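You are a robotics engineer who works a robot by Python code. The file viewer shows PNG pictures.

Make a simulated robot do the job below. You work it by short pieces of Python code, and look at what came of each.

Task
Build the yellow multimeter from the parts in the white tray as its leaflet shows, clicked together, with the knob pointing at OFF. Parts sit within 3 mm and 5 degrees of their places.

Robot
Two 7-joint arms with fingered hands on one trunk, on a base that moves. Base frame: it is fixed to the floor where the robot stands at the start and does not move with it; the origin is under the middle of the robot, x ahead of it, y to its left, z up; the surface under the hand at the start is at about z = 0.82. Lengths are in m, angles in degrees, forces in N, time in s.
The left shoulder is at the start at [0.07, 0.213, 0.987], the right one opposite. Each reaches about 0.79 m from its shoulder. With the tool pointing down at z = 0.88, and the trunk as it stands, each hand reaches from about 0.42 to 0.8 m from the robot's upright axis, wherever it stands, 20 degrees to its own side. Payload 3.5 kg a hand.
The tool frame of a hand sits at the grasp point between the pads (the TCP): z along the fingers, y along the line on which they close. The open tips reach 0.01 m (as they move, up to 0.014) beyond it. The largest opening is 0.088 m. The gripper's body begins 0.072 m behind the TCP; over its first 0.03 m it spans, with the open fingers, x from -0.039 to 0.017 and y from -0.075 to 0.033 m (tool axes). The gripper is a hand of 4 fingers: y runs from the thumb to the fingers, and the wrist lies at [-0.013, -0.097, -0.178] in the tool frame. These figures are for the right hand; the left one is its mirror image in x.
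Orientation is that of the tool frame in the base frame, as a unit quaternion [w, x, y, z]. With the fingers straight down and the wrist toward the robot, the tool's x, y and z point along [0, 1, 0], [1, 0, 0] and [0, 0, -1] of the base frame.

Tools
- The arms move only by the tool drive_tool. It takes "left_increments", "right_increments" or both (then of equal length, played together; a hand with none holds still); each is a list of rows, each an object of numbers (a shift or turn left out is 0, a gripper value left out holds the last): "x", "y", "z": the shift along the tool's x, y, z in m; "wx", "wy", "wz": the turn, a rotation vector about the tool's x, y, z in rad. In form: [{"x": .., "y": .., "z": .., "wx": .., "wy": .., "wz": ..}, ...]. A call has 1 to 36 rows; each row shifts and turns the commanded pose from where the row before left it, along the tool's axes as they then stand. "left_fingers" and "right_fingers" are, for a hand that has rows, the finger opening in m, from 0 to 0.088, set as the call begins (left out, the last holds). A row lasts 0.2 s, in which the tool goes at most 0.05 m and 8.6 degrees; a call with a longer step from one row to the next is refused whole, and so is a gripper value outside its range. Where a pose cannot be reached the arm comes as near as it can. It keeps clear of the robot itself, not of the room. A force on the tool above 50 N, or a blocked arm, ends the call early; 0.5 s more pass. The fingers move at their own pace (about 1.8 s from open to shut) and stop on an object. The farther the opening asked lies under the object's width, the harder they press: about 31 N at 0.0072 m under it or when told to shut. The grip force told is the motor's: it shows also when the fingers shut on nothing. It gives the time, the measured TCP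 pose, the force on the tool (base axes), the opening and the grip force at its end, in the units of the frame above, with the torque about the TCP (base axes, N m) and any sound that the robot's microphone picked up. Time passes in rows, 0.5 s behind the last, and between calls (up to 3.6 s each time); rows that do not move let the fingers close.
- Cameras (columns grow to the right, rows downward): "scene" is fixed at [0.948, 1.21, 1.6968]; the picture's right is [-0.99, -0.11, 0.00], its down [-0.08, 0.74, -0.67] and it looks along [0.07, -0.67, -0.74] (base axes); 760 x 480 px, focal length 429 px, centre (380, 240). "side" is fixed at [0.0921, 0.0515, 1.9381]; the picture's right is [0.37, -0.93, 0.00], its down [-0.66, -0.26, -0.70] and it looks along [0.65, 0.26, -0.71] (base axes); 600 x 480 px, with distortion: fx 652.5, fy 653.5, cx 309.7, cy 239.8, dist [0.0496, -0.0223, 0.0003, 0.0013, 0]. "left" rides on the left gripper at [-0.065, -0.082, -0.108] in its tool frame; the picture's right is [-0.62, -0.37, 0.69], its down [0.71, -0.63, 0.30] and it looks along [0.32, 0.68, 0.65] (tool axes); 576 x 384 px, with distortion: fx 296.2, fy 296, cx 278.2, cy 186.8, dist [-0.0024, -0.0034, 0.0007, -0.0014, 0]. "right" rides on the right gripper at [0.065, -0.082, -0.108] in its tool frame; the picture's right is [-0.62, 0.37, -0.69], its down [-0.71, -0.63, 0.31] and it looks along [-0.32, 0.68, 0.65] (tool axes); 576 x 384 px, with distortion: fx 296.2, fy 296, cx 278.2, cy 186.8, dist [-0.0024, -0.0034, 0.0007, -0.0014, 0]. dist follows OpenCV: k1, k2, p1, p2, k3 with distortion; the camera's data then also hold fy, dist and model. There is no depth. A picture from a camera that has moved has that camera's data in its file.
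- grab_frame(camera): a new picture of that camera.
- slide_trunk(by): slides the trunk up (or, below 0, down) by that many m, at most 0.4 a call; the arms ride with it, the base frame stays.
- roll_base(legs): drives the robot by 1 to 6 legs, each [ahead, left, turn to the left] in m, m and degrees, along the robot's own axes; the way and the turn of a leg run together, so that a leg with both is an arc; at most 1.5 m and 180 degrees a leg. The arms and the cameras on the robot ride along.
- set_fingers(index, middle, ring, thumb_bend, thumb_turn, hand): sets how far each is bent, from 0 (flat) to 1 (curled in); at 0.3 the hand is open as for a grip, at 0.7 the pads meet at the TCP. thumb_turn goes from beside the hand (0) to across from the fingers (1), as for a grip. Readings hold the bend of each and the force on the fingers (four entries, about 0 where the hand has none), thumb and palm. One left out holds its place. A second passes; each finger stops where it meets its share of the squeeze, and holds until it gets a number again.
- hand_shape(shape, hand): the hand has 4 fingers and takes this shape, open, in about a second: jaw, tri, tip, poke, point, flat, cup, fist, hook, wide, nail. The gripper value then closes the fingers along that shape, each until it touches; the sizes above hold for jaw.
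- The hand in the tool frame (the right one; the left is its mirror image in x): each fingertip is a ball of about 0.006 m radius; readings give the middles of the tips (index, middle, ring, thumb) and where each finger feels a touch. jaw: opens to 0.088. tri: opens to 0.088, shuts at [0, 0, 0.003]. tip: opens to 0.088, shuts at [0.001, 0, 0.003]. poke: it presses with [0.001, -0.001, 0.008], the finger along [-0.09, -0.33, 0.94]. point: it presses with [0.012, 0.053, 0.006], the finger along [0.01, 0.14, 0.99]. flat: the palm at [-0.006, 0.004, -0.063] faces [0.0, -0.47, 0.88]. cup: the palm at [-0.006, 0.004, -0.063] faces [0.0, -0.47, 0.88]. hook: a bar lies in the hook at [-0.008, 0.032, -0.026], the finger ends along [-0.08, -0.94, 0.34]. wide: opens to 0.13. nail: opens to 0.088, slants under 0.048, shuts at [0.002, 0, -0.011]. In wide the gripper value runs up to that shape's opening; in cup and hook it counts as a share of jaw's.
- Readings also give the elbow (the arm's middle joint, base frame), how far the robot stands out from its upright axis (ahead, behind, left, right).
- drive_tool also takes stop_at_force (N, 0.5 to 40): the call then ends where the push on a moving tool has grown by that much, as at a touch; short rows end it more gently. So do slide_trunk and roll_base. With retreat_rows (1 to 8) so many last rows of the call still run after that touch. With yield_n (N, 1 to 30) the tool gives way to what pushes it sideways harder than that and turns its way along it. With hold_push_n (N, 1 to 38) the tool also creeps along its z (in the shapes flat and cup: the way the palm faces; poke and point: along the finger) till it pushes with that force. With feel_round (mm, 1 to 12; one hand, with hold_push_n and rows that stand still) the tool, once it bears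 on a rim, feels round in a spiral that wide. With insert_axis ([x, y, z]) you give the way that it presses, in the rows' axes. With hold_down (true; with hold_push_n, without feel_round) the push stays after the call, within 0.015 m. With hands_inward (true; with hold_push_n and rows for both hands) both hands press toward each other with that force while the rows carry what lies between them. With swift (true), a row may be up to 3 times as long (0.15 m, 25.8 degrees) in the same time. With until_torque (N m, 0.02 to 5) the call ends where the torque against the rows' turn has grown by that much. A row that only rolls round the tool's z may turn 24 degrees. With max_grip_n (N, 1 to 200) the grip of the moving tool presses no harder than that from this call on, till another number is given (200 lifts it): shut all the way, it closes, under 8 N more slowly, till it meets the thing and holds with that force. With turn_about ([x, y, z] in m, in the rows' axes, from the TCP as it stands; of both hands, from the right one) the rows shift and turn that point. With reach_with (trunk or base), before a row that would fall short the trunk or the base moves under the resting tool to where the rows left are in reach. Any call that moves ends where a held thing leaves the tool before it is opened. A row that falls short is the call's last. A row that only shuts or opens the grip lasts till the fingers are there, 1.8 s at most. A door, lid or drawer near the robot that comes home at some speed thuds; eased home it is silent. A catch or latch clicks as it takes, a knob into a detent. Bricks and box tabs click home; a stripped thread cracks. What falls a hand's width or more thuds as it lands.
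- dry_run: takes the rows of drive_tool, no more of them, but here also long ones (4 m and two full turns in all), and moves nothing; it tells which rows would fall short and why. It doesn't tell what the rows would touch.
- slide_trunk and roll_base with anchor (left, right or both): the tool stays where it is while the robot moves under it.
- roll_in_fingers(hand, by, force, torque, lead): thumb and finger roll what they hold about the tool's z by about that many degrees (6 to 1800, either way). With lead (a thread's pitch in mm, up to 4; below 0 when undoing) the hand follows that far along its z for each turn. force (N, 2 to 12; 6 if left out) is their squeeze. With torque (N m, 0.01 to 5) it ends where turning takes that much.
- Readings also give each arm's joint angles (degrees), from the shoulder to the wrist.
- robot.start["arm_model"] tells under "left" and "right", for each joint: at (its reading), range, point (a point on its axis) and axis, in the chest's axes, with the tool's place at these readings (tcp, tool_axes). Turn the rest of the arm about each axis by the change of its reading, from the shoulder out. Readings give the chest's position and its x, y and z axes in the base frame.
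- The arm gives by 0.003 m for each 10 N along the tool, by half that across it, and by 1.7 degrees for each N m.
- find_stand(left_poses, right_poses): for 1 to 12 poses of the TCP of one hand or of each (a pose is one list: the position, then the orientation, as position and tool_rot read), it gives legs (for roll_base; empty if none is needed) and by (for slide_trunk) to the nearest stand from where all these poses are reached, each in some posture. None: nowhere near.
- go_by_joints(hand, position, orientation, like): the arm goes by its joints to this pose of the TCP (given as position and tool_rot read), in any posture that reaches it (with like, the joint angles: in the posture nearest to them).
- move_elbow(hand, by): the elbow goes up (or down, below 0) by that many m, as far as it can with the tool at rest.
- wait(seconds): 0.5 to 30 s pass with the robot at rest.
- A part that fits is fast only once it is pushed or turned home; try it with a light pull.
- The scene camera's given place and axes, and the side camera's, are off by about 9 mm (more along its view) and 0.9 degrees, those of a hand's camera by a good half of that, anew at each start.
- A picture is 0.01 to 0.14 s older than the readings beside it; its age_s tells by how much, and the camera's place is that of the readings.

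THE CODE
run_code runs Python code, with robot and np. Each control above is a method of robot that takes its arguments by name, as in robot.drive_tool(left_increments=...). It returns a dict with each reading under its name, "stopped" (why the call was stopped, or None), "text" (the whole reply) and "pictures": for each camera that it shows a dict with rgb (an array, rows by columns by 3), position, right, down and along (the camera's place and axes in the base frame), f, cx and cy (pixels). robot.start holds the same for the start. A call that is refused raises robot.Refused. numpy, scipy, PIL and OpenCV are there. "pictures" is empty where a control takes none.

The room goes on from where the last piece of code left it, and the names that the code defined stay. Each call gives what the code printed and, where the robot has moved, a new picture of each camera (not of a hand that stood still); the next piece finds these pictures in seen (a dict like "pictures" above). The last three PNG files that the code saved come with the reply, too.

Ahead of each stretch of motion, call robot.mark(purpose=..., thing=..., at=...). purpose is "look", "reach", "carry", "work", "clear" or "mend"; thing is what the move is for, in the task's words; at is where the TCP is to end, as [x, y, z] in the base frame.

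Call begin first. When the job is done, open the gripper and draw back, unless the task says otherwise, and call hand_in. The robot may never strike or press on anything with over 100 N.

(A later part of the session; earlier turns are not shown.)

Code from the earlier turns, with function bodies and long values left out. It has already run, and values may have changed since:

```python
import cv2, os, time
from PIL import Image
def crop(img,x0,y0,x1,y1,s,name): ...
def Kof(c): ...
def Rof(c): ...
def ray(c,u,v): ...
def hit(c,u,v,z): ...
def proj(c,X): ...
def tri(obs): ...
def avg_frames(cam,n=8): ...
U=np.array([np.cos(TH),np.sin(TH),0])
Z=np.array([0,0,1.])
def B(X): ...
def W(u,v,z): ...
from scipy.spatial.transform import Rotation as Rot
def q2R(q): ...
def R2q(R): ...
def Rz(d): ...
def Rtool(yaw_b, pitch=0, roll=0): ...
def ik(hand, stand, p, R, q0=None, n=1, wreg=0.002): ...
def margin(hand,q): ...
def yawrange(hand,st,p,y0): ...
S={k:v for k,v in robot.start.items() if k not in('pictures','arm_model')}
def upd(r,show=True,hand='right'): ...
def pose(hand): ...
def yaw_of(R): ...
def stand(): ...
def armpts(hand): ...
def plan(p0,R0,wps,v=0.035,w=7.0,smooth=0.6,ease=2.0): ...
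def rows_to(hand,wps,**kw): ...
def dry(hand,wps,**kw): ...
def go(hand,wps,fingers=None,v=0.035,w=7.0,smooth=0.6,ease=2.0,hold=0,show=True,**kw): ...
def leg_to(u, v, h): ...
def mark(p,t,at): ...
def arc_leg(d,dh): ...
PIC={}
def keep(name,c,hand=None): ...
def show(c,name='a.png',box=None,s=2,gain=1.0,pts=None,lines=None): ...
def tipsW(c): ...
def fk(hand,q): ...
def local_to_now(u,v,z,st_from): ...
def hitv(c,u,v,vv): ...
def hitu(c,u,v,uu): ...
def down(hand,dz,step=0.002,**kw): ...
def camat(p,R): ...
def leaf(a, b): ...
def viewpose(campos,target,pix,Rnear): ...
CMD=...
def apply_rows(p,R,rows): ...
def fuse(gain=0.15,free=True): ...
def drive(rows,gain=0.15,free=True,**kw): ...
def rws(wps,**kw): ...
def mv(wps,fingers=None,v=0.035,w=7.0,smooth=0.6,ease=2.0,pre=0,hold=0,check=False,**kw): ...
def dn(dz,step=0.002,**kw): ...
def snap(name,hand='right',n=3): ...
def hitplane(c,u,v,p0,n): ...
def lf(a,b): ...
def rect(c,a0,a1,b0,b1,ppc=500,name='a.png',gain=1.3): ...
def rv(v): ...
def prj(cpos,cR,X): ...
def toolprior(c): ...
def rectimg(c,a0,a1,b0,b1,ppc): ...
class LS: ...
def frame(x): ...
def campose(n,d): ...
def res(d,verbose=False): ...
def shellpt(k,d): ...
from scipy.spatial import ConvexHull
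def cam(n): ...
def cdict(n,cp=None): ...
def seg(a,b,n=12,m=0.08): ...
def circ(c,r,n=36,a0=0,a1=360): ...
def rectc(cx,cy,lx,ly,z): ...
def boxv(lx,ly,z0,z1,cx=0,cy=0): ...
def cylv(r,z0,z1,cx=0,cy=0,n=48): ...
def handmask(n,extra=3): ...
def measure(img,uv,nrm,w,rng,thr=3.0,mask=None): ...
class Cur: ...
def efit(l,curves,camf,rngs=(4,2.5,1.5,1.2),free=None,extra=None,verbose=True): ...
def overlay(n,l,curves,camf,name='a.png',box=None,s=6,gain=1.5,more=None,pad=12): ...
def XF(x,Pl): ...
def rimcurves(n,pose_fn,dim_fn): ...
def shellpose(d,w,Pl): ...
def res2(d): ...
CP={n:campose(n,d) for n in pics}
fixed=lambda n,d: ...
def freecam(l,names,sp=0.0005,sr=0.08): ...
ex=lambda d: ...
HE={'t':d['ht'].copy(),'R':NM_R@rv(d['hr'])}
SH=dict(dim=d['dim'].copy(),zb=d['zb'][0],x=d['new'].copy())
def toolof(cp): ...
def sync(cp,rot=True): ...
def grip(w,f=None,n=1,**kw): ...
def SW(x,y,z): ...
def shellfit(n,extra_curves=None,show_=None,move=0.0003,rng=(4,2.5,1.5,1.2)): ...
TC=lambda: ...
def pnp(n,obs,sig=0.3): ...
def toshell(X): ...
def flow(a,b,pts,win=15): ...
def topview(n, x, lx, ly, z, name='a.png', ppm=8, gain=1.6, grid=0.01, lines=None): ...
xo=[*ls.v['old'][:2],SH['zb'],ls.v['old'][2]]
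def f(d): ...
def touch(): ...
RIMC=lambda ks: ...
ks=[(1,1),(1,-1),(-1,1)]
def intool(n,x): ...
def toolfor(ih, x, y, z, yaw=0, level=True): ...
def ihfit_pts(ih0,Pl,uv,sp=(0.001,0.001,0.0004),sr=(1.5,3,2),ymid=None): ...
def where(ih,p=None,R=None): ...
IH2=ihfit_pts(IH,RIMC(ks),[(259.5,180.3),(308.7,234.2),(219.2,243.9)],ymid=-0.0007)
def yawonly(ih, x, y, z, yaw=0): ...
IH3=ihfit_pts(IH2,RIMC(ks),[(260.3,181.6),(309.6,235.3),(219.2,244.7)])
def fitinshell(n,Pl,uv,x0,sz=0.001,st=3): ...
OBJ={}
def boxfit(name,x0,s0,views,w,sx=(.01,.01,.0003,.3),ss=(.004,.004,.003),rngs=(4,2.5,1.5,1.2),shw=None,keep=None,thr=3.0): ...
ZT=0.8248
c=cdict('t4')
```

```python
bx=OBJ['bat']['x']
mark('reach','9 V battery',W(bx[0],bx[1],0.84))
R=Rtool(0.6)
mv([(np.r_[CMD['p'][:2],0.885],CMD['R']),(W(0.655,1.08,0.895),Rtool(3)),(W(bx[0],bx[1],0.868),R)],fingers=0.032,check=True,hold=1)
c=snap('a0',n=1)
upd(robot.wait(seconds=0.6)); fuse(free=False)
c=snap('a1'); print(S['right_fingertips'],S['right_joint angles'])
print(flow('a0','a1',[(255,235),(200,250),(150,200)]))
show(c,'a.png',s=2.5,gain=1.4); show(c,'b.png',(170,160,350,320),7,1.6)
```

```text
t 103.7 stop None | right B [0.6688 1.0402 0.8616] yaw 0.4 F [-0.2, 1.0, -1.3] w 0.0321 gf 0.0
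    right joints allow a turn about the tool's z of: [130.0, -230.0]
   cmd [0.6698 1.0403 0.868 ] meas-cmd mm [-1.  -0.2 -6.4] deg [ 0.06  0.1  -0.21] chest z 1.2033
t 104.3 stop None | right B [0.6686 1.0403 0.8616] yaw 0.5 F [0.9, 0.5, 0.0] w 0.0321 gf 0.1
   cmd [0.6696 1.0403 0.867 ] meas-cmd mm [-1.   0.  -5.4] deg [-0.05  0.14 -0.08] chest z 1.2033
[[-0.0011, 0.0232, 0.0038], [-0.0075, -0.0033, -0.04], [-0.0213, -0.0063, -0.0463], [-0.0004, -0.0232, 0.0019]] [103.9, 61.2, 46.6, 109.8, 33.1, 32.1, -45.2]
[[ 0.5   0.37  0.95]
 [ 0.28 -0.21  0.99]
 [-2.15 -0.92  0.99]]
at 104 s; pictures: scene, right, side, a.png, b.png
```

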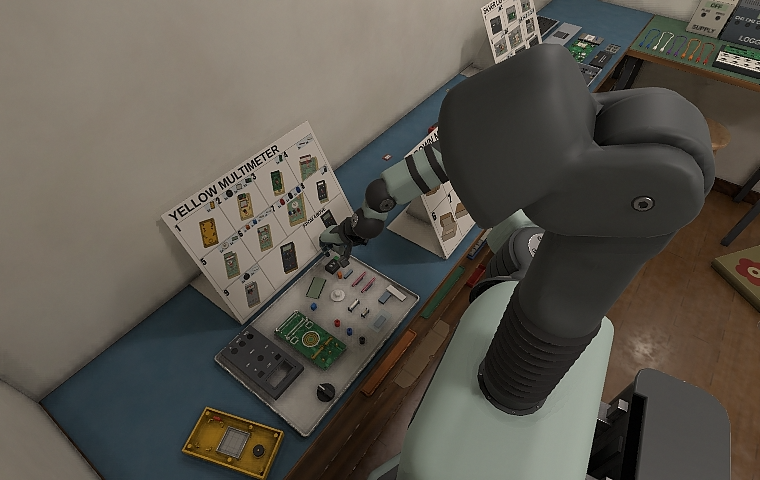

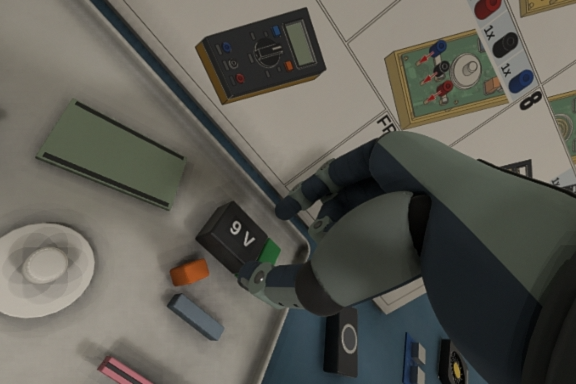

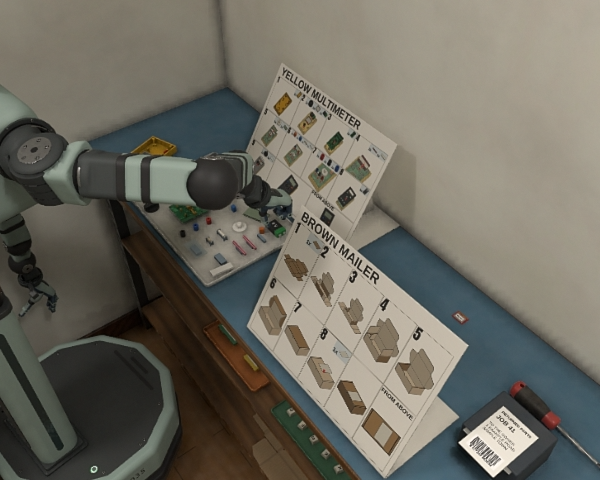

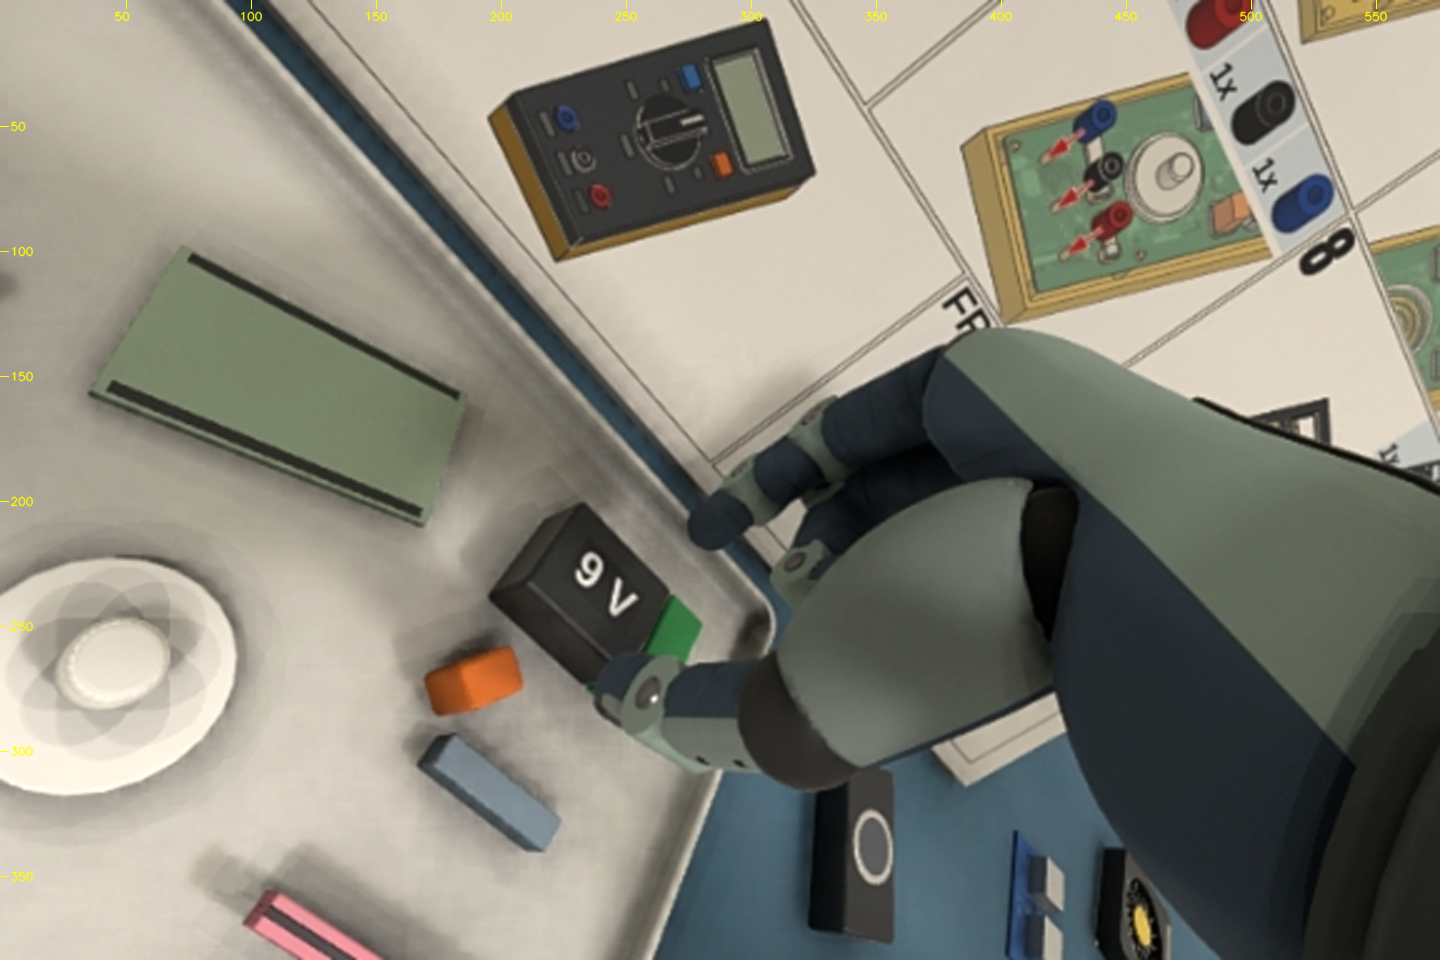

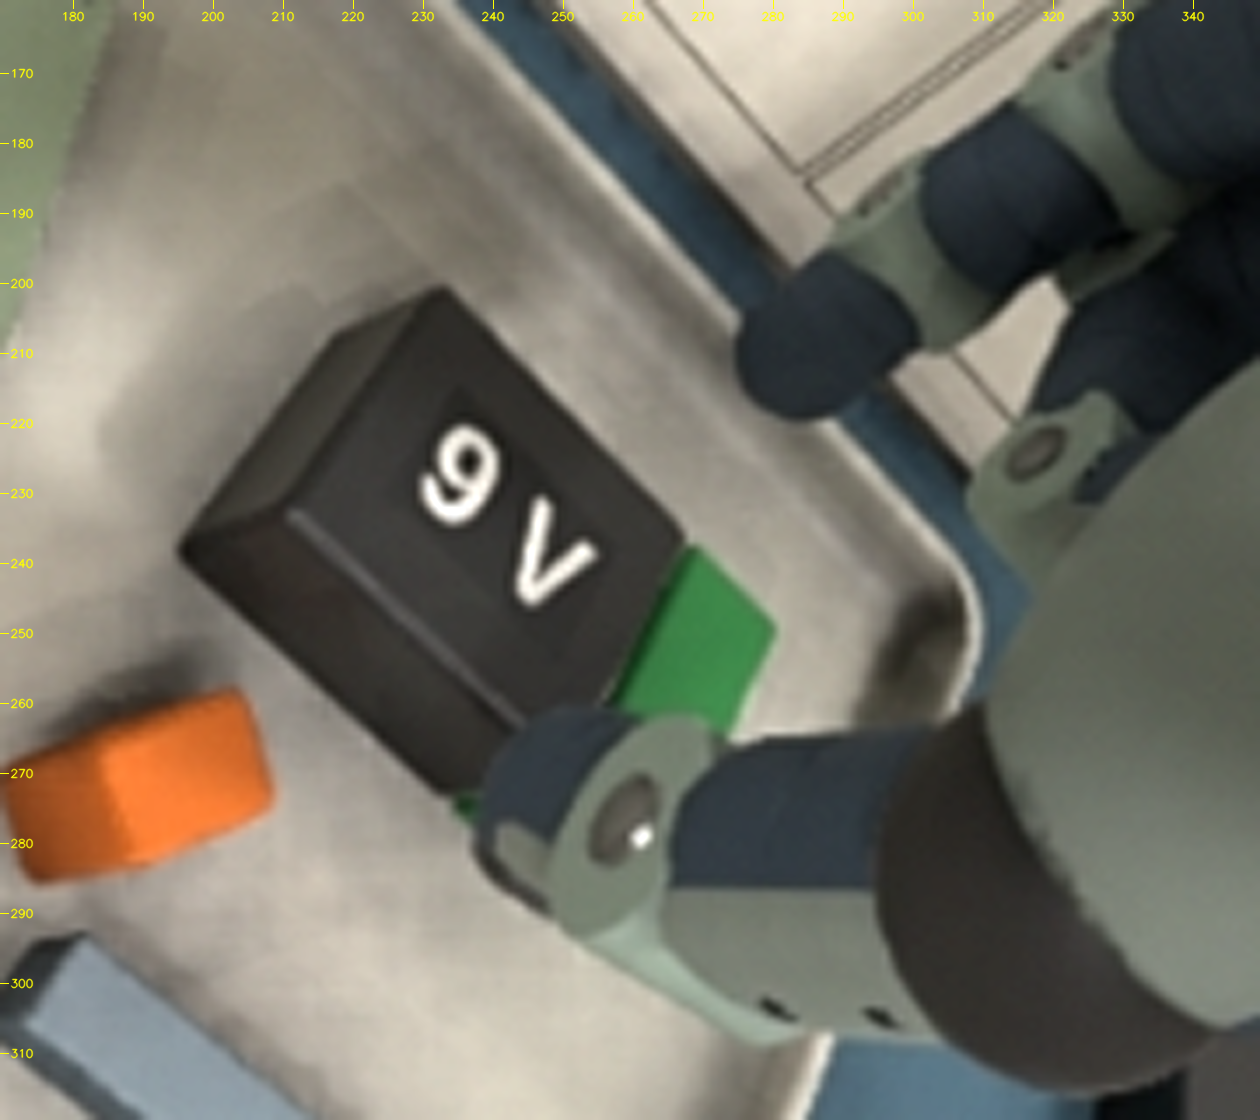

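```python
def objcurve(n,name,getx=None):
    o=OBJ[name]; V=o['V'] if 'V' in o else boxv(o['s'][0],o['s'][1],0,o['s'][2])
    return Cur(n,lambda d:XF(o['x'] if getx is None else getx(d),V),o['w'],hull=True)
def locate(n,names,rngs=(5,3,1.5,1.2),shw=None,sp=0.0007):
    CP.pop(n,None); l=LS(); cf=freecam(l,[n],sp,0.1); cs=[objcurve(n,k) for k in names]
    d=efit(l,cs,cf,rngs=rngs); CP[n]=cf(n,d); print('   located',n,(B(d['dp'+n])*1e3).round(2),'sd',(l.sd['dp'+n]*1e3).round(2))
    if shw:
        L=[]
        for c in cs:
            uv=prj(*CP[n],c.fn(d)); h=ConvexHull(uv).vertices; L.append(uv[np.r_[h,h[0]]])
        al=np.concatenate(L); lo=np.maximum(al.min(0)-10,0); hi=np.minimum(al.max(0)+10,[576,384]); show(PIC[n],shw,(*lo,*hi),min(9,1300/(hi-lo).max()),1.5,lines=L)
boxfit('risN',[0.626,1.0387,ZT,0],[0.006,0.030,0.007],['t4','r8','b1'],(-1,0,0))
boxfit('z1',[0.5633,1.038,0.8318,0],[0.0045,0.052,0.006],['t4','b1','b3','r8'],(1,-1,0),sx=(.01,.01,.001,.1),shw='a.png')
boxfit('z2',[0.5924,1.038,0.8318,0],[0.0045,0.052,0.006],['t4','b1','b3','r8'],(1,-1,0),sx=(.01,.01,.001,.1))
boxfit('lcd',[0.6615,1.116,ZT,np.radians(23)],[0.032,0.058,0.003],['t4','r8'],(-.7,0.2,-.5),shw='b.png')
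locate('a1',['bat','risN','lcd','z2'],shw='c.png')
```

```text
risN [0.6269 1.0383 0.8246] yaw 0.5 size [ 8.8 29.7  5.5] sd [0.1  0.08 0.13] n 98 med 0.22
z1 [0.5635 1.0378 0.8314] yaw 0.5 size [ 5. 51.  6.] sd [0.04 0.08 0.11] n 173 med 0.15
z2 [0.5924 1.0383 0.8316] yaw 0.4 size [ 5.2 51.   5.9] sd [0.05 0.07 0.09] n 207 med 0.22
lcd [0.6625 1.1162 0.8247] yaw 23.0 size [33.7 60.4  2.1] sd [0.14 0.07 0.26] n 140 med 0.09
  fit a1 n 275 med|e| 0.26 rms 0.38
   located a1 [-0.7  -0.54 -0.72] sd [0.04 0.05 0.07]
at 104 s; pictures: a.png, b.png, c.png
```

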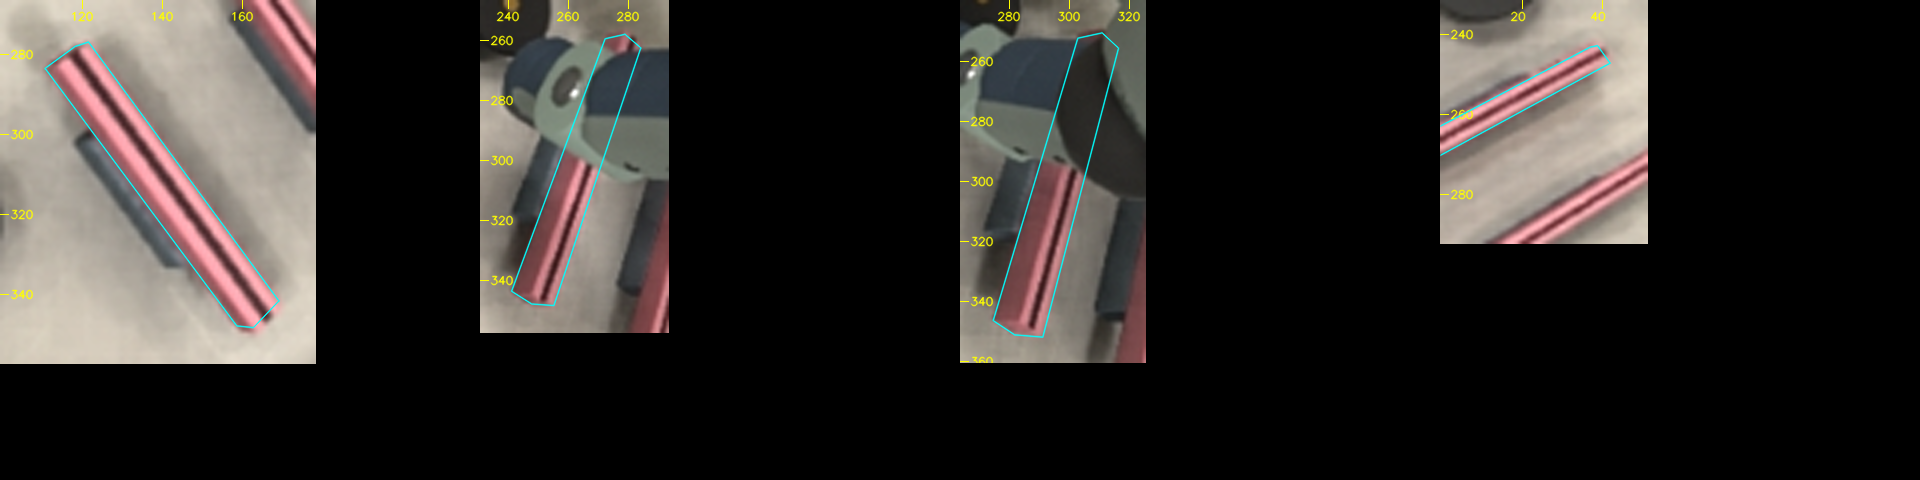

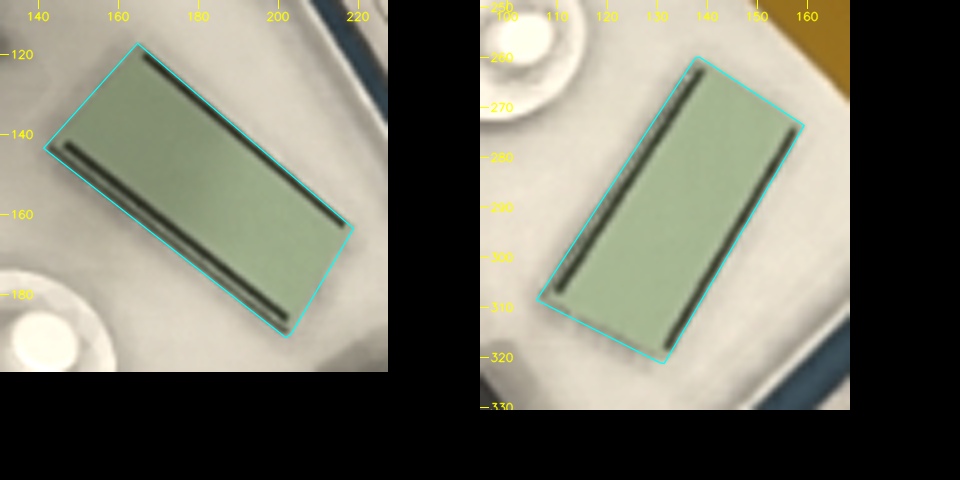

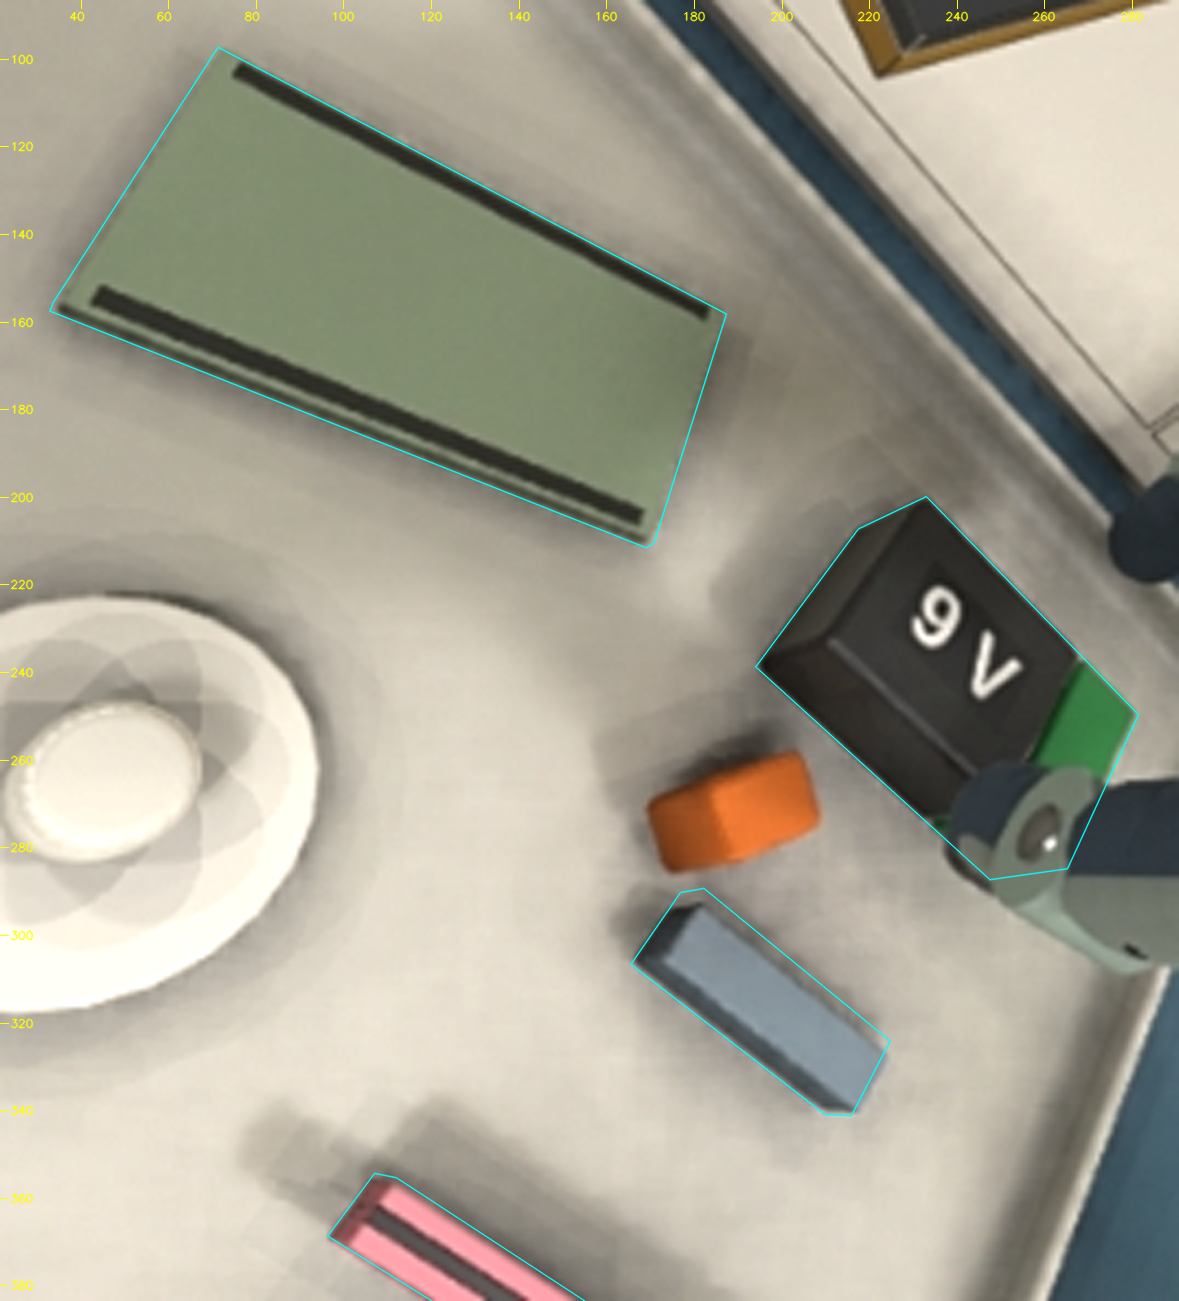

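```python
_drive0=drive
def drive(rows,gain=0.15,free=True,**kw):
    r=robot.drive_tool(right_increments=rows,**kw); upd(r)
    p1,R1=apply_rows(CMD['p'],CMD['R'],rows)
    if r.get('stopped') or 'hold_push_n' in kw:
        pm,Rm=pose('right'); lat=(p1-CMD['p'])[:2]; pm=pm-Z*0.0003*max(0,S['right_contact_force'][2]-0.5)
        if np.linalg.norm(lat)<0.002 and 'feel_round' not in kw and 'yield_n' not in kw and np.linalg.norm((pm-p1)[:2])<0.004: CMD['p']=np.array([p1[0],p1[1],pm[2]]); CMD['R']=R1
        else: CMD['p']=pm; CMD['R']=R1 if np.degrees(Rot.from_matrix(R1.T@Rm).magnitude())<1 else Rm
        fuse(free=False)
    else:
        CMD['p'],CMD['R']=p1,R1; fuse(gain,free)
    return r
def sync(cp,g=1.0,gz=1.0):
    p,R=toolof(cp); p=p-Z*0.0003*max(0,S['right_contact_force'][2]-1.0); e=p-CMD['p']; er=Rot.from_matrix(R@CMD['R'].T).as_rotvec()
    print('   sync mm',(B(e)*1e3).round(2),'deg',np.degrees(B(er)).round(2)); CMD['p']=CMD['p']+e*[g,g,gz]; CMD['R']=rv(g*er)@CMD['R']
sync(CP['a1'],0.7)
R=Rtool(0.6); tg=W(bx[0],bx[1]-0.001,ZT+0.0118)-R@np.array([0,-0.0005,0.0028])
mark('reach','9 V battery',tg)
mv([(tg,R)],v=0.01,gain=0)
grip(0.0,14); print(touch())
c=snap('a2'); locate('a2',['lcd','z2'],shw=None)
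l=LS(); l.add('x',bx,[.003,.003,.0002,.05]); cs=[objcurve('a2','bat',lambda d:d['x'])]; d=efit(l,cs,fixed); print(d['x']); IH=intool('a2',d['x']); print(IH)
overlay('a2',l,cs,fixed,'a.png',None,None,1.6)
```

```text
sync mm [-0.53 -1.14 -6.28] deg [0.23 0.04 0.05]
t 105.6 stop None | right B [0.6683 1.0386 0.8409] yaw 0.5 F [0.3, 0.0, 0.3] w 0.0321 gf 0.1
    right joints allow a turn about the tool's z of: [130.0, -230.0]
   cmd [0.6703 1.0393 0.8394] meas-cmd mm [-2.  -0.7  1.5] deg [-0.04  0.16 -0.11] chest z 1.2033
t 106.9 stop None | right B [0.6683 1.0385 0.8408] yaw 0.5 F [0.2, 0.1, 0.0] w 0.0208 gf 14.1
    right joints allow a turn about the tool's z of: [130.0, -230.0]
   cmd [0.6703 1.0393 0.8394] meas-cmd mm [-2.  -0.9  1.4] deg [-0.04  0.16 -0.11] chest z 1.2033
   tips [[0.0027, 0.014, 0.0024], [-0.0073, -0.0029, -0.0444], [-0.0206, -0.0066, -0.0502], [0.0009, -0.0177, 0.003]] ff [12.6, 0.0, 0.0, 0.0, 12.7, 0.1]
['right_touch: [[0.0022, 0.0108, 0.0037], -, -, [0.0001, -0.0142, 0.0017]]']
  fit a2 n 175 med|e| 0.31 rms 0.27
   located a2 [ 0.44 -0.1  -0.19] sd [0.04 0.03 0.12]
  fit a2 n 58 med|e| 0.12 rms 0.26
[0.6676 1.0414 0.8242 0.0891]
(array([ 0.0032, -0.0017,  0.0161]), array([[ 0.0752,  0.9972,  0.005 ],
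       [ 0.9972, -0.0752,  0.0005],
       [ 0.0009,  0.0049, -1.    ]]))
at 107 s; pictures: scene, right, side, a.png
```

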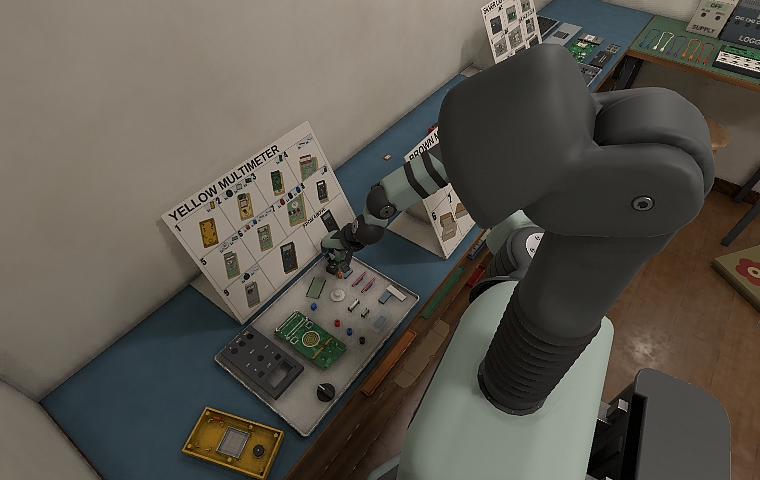

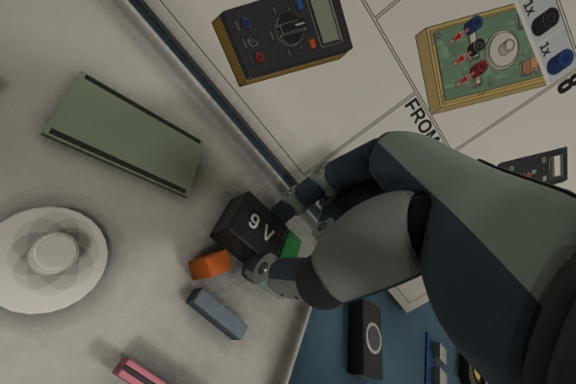

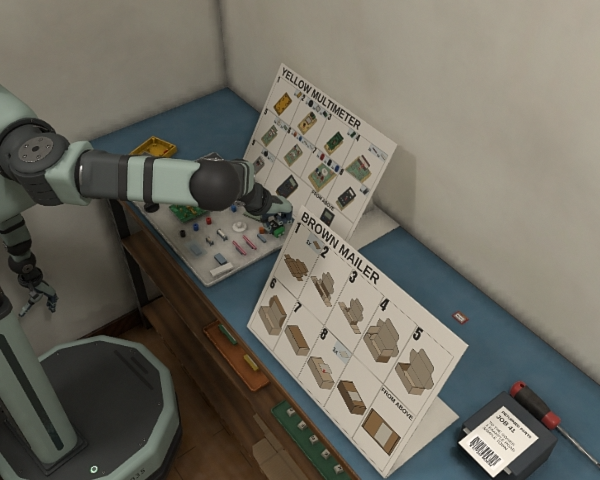

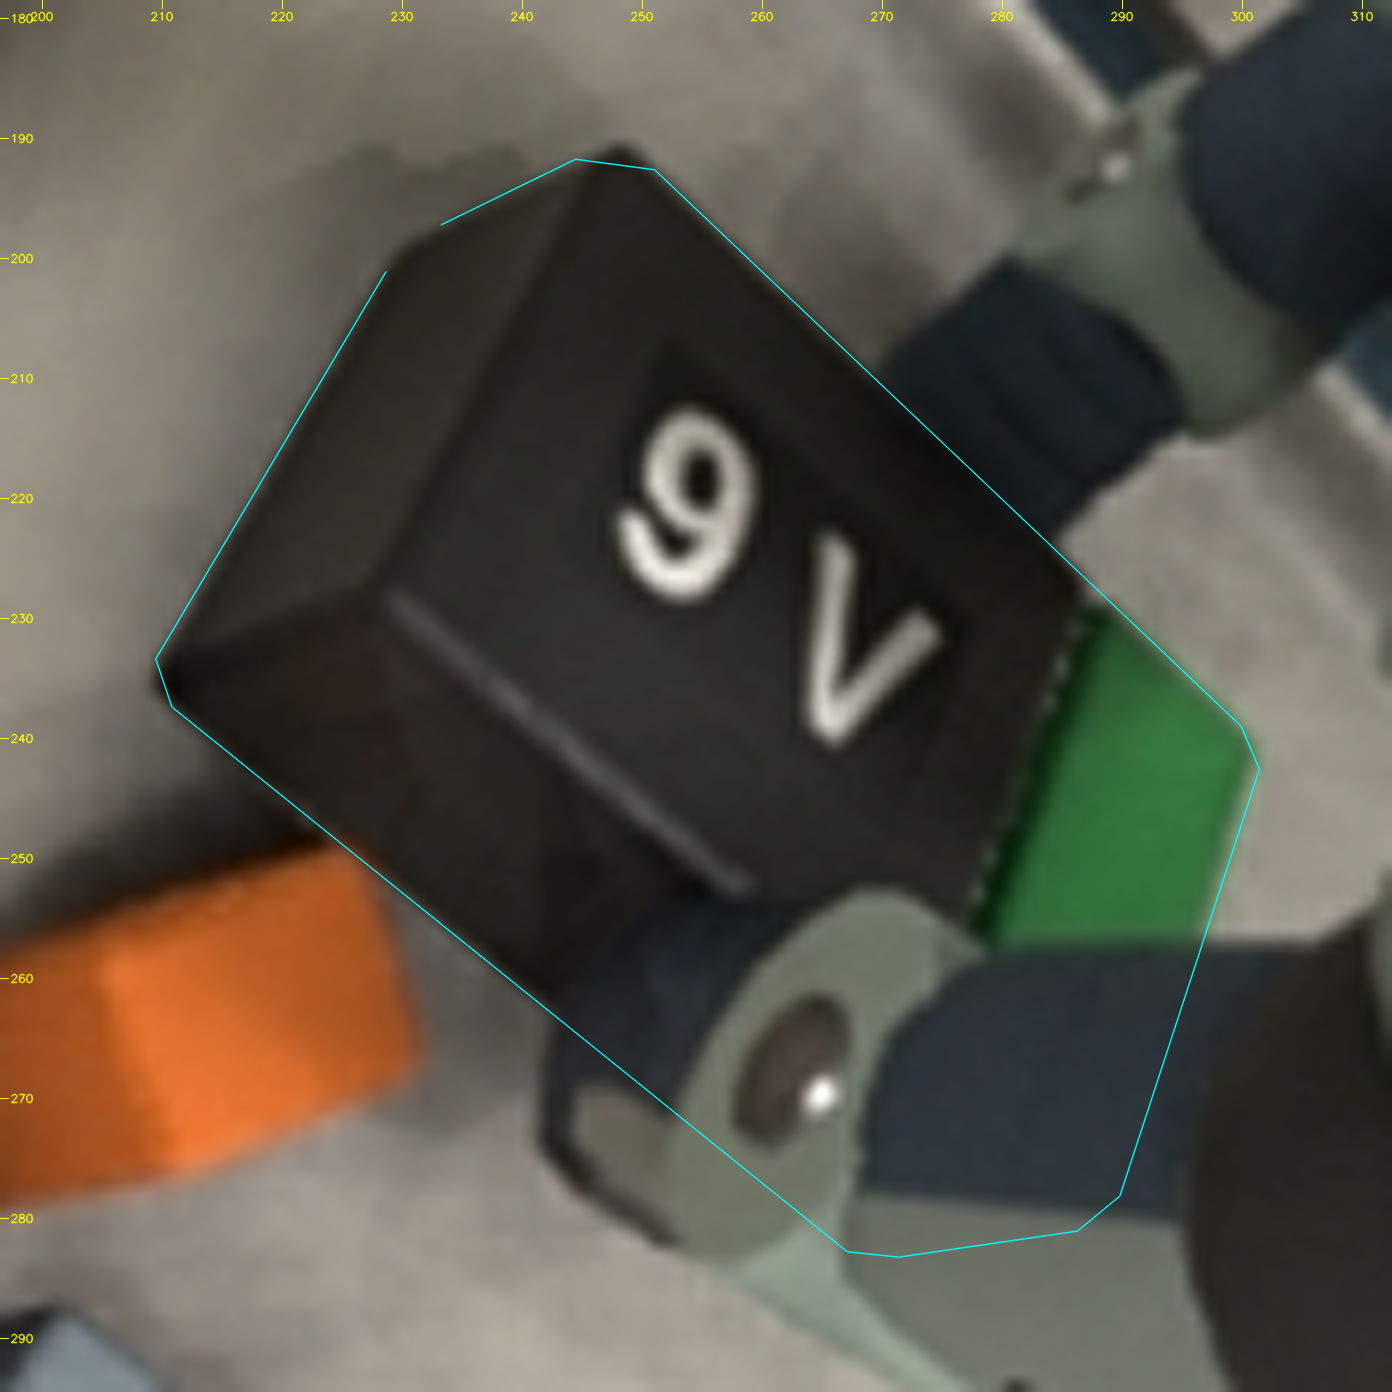

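```python
xs=[*SH['x'][:2],SH['zb'],SH['x'][2]]
ims=[topview(n,x,(0.028,0.078),(-0.036,0.036),0.0032,None,14,1.6,grid=0.005) for n,x in(('r3',xo),('h10',xs))]
Image.fromarray(np.vstack(ims)).save('a.png')
ims=[topview(n,x,(0.028,0.078),(-0.036,0.036),0.0032,None,14,1.8,grid=0.005) for n,x in(('b10',xs),('h1',xs))]
Image.fromarray(np.vstack(ims)).save('b.png')
```

```text
at 107 s; pictures: a.png, b.png
```

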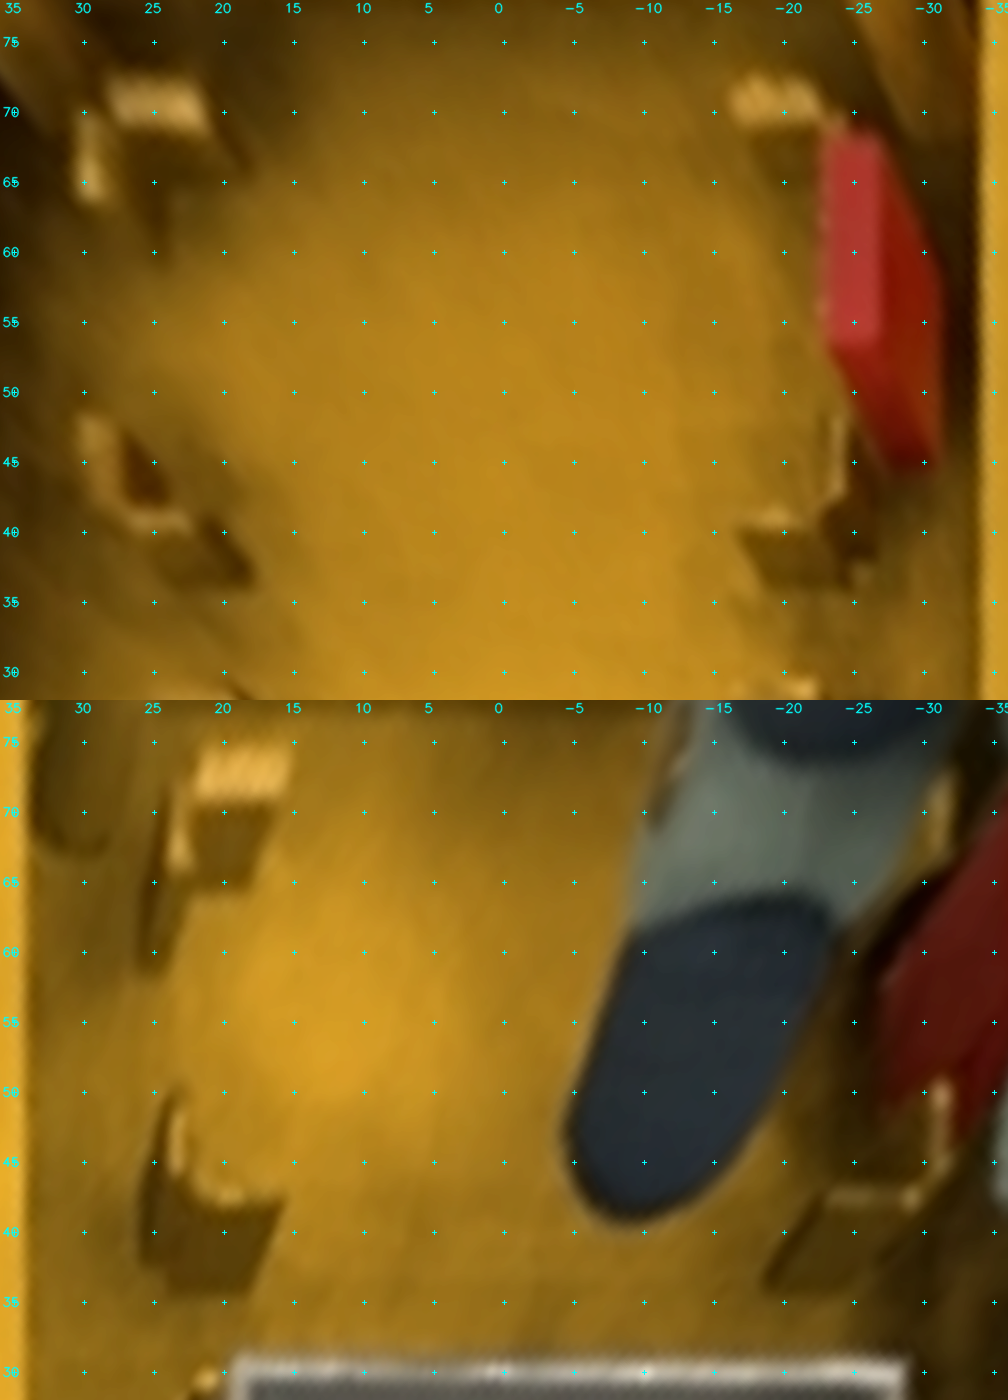

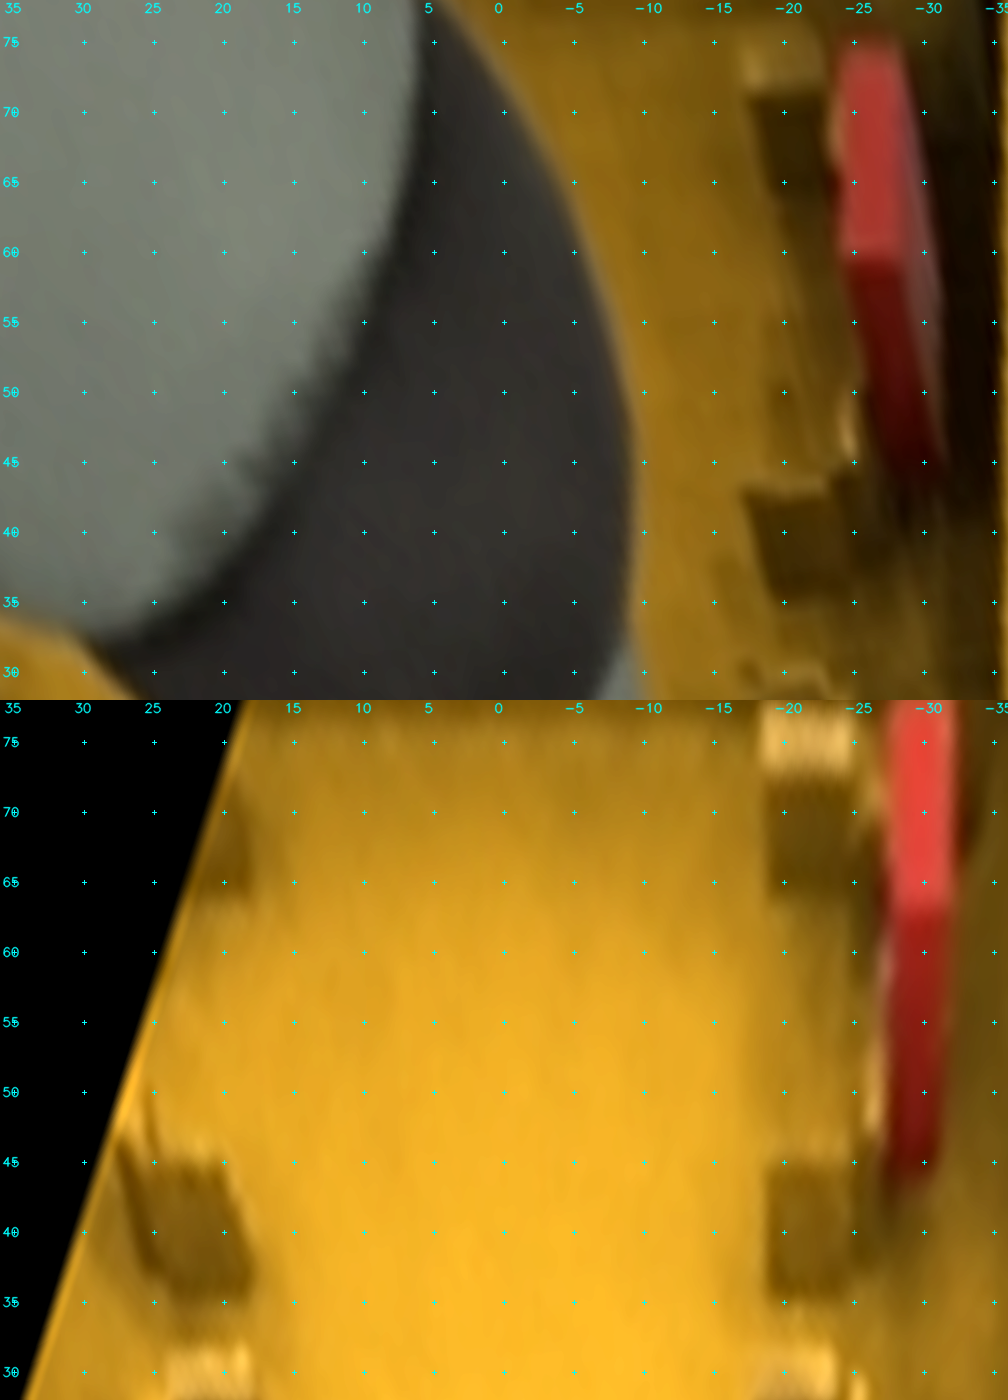

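```python
sync(CP['a2'],0.6)
p,R=toolfor(IH,0.051,0.0013,0.0155)
mark('carry','9 V battery',toolfor(IH,0.051,0.0013,0.003)[0])
mv([(np.r_[CMD['p'][:2],0.885]-0.01*U,CMD['R']),(np.r_[p[:2],0.885],R),(p,R)],check=True,v=0.03)
print(touch(),S['right_joint angles'])
c=snap('a3'); l,cs=shellfit('a3',move=0.0002,show_='b.png')
def ihfit(n,ih0,V,w,sp=(0.001,0.001,0.0004),sr=(1.5,3,3),ymid=None,rngs=(4,2.5,1.5,1.2),shw=None,thr=3.0,keep=None,curves=None,extra=None):
    l=LS(); l.add('t',ih0[0],sp); l.add('r',[0,0,0],np.radians(sr)); cf=lambda n,d:(HE['t'],HE['R'])
    T=lambda d,Pl: np.asarray(Pl)@(rv(d['r'])@ih0[1]).T+d['t']
    cs=([Cur(n,lambda d:T(d,V),w,hull=True,thr=thr,keep=keep)] if V is not None else [])+(curves(n,T) if curves else [])
    def ex(d):
        o=[] if ymid is None else [(d['t'][1]-ymid)/0.0003]
        return np.r_[o,extra(d,T)] if extra else np.array(o)
    d=efit(l,cs,cf,rngs=rngs,extra=ex)
    print('   in hand',(d['t']*1e3).round(2),np.degrees(d['r']).round(2),'sd',(l.sd['t']*1e3).round(2),np.degrees(l.sd['r']).round(2))
    if shw: overlay(n,l,cs,cf,shw,None,None,1.7,pad=18)
    return d['t'].copy(),rv(d['r'])@ih0[1]
o=OBJ['bat']; IH2=ihfit('a3',IH,boxv(*o['s'][:2],0,o['s'][2]),(-.8,0,.2),shw='a.png')
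where(IH2,*toolof(CP['a3'])); sync(CP['a3'],0.5)
```

```text
sync mm [-1.02 -1.22  0.87] deg [ 0.29 -0.03  0.19]
t 112.1 stop None | right B [0.595  1.4929 0.853 ] yaw 16.3 F [0.3, 0.3, -0.6] w 0.0187 gf 13.8
    right joints allow a turn about the tool's z of: [10.0, -120.0]
   cmd [0.593  1.4911 0.8538] meas-cmd mm [ 2.   1.8 -0.8] deg [-0.37 -0.26 -0.19] chest z 1.2026
['right_touch: [[0.0021, 0.0122, 0.0046], -, -, [0.0006, -0.014, 0.0028]]'] [90.6, -18.9, 62.7, 69.9, 59.6, 27.4, -7.7]
  fit a3 n 64 med|e| 0.13 rms 0.23
   shell [0.5433 1.4745 0.3632] moved mm [0.03 0.05 0.04] cam sd [0.25 0.22 0.17]
  fit a3 n 41 med|e| 0.22 rms 0.35
   in hand [ 3.61 -0.56 16.06] [0.66 0.52 1.13] sd [0.17 0.29 0.26] [1.18 0.63 0.46]
   part in shell mm [55.05  2.51 14.66] rpy [ 0.14  0.52 -1.33]
   sync mm [ 2.05  1.82 -0.7 ] deg [-0.3  -0.2  -0.14]
at 112 s; pictures: scene, right, side, b.png, a.png
```

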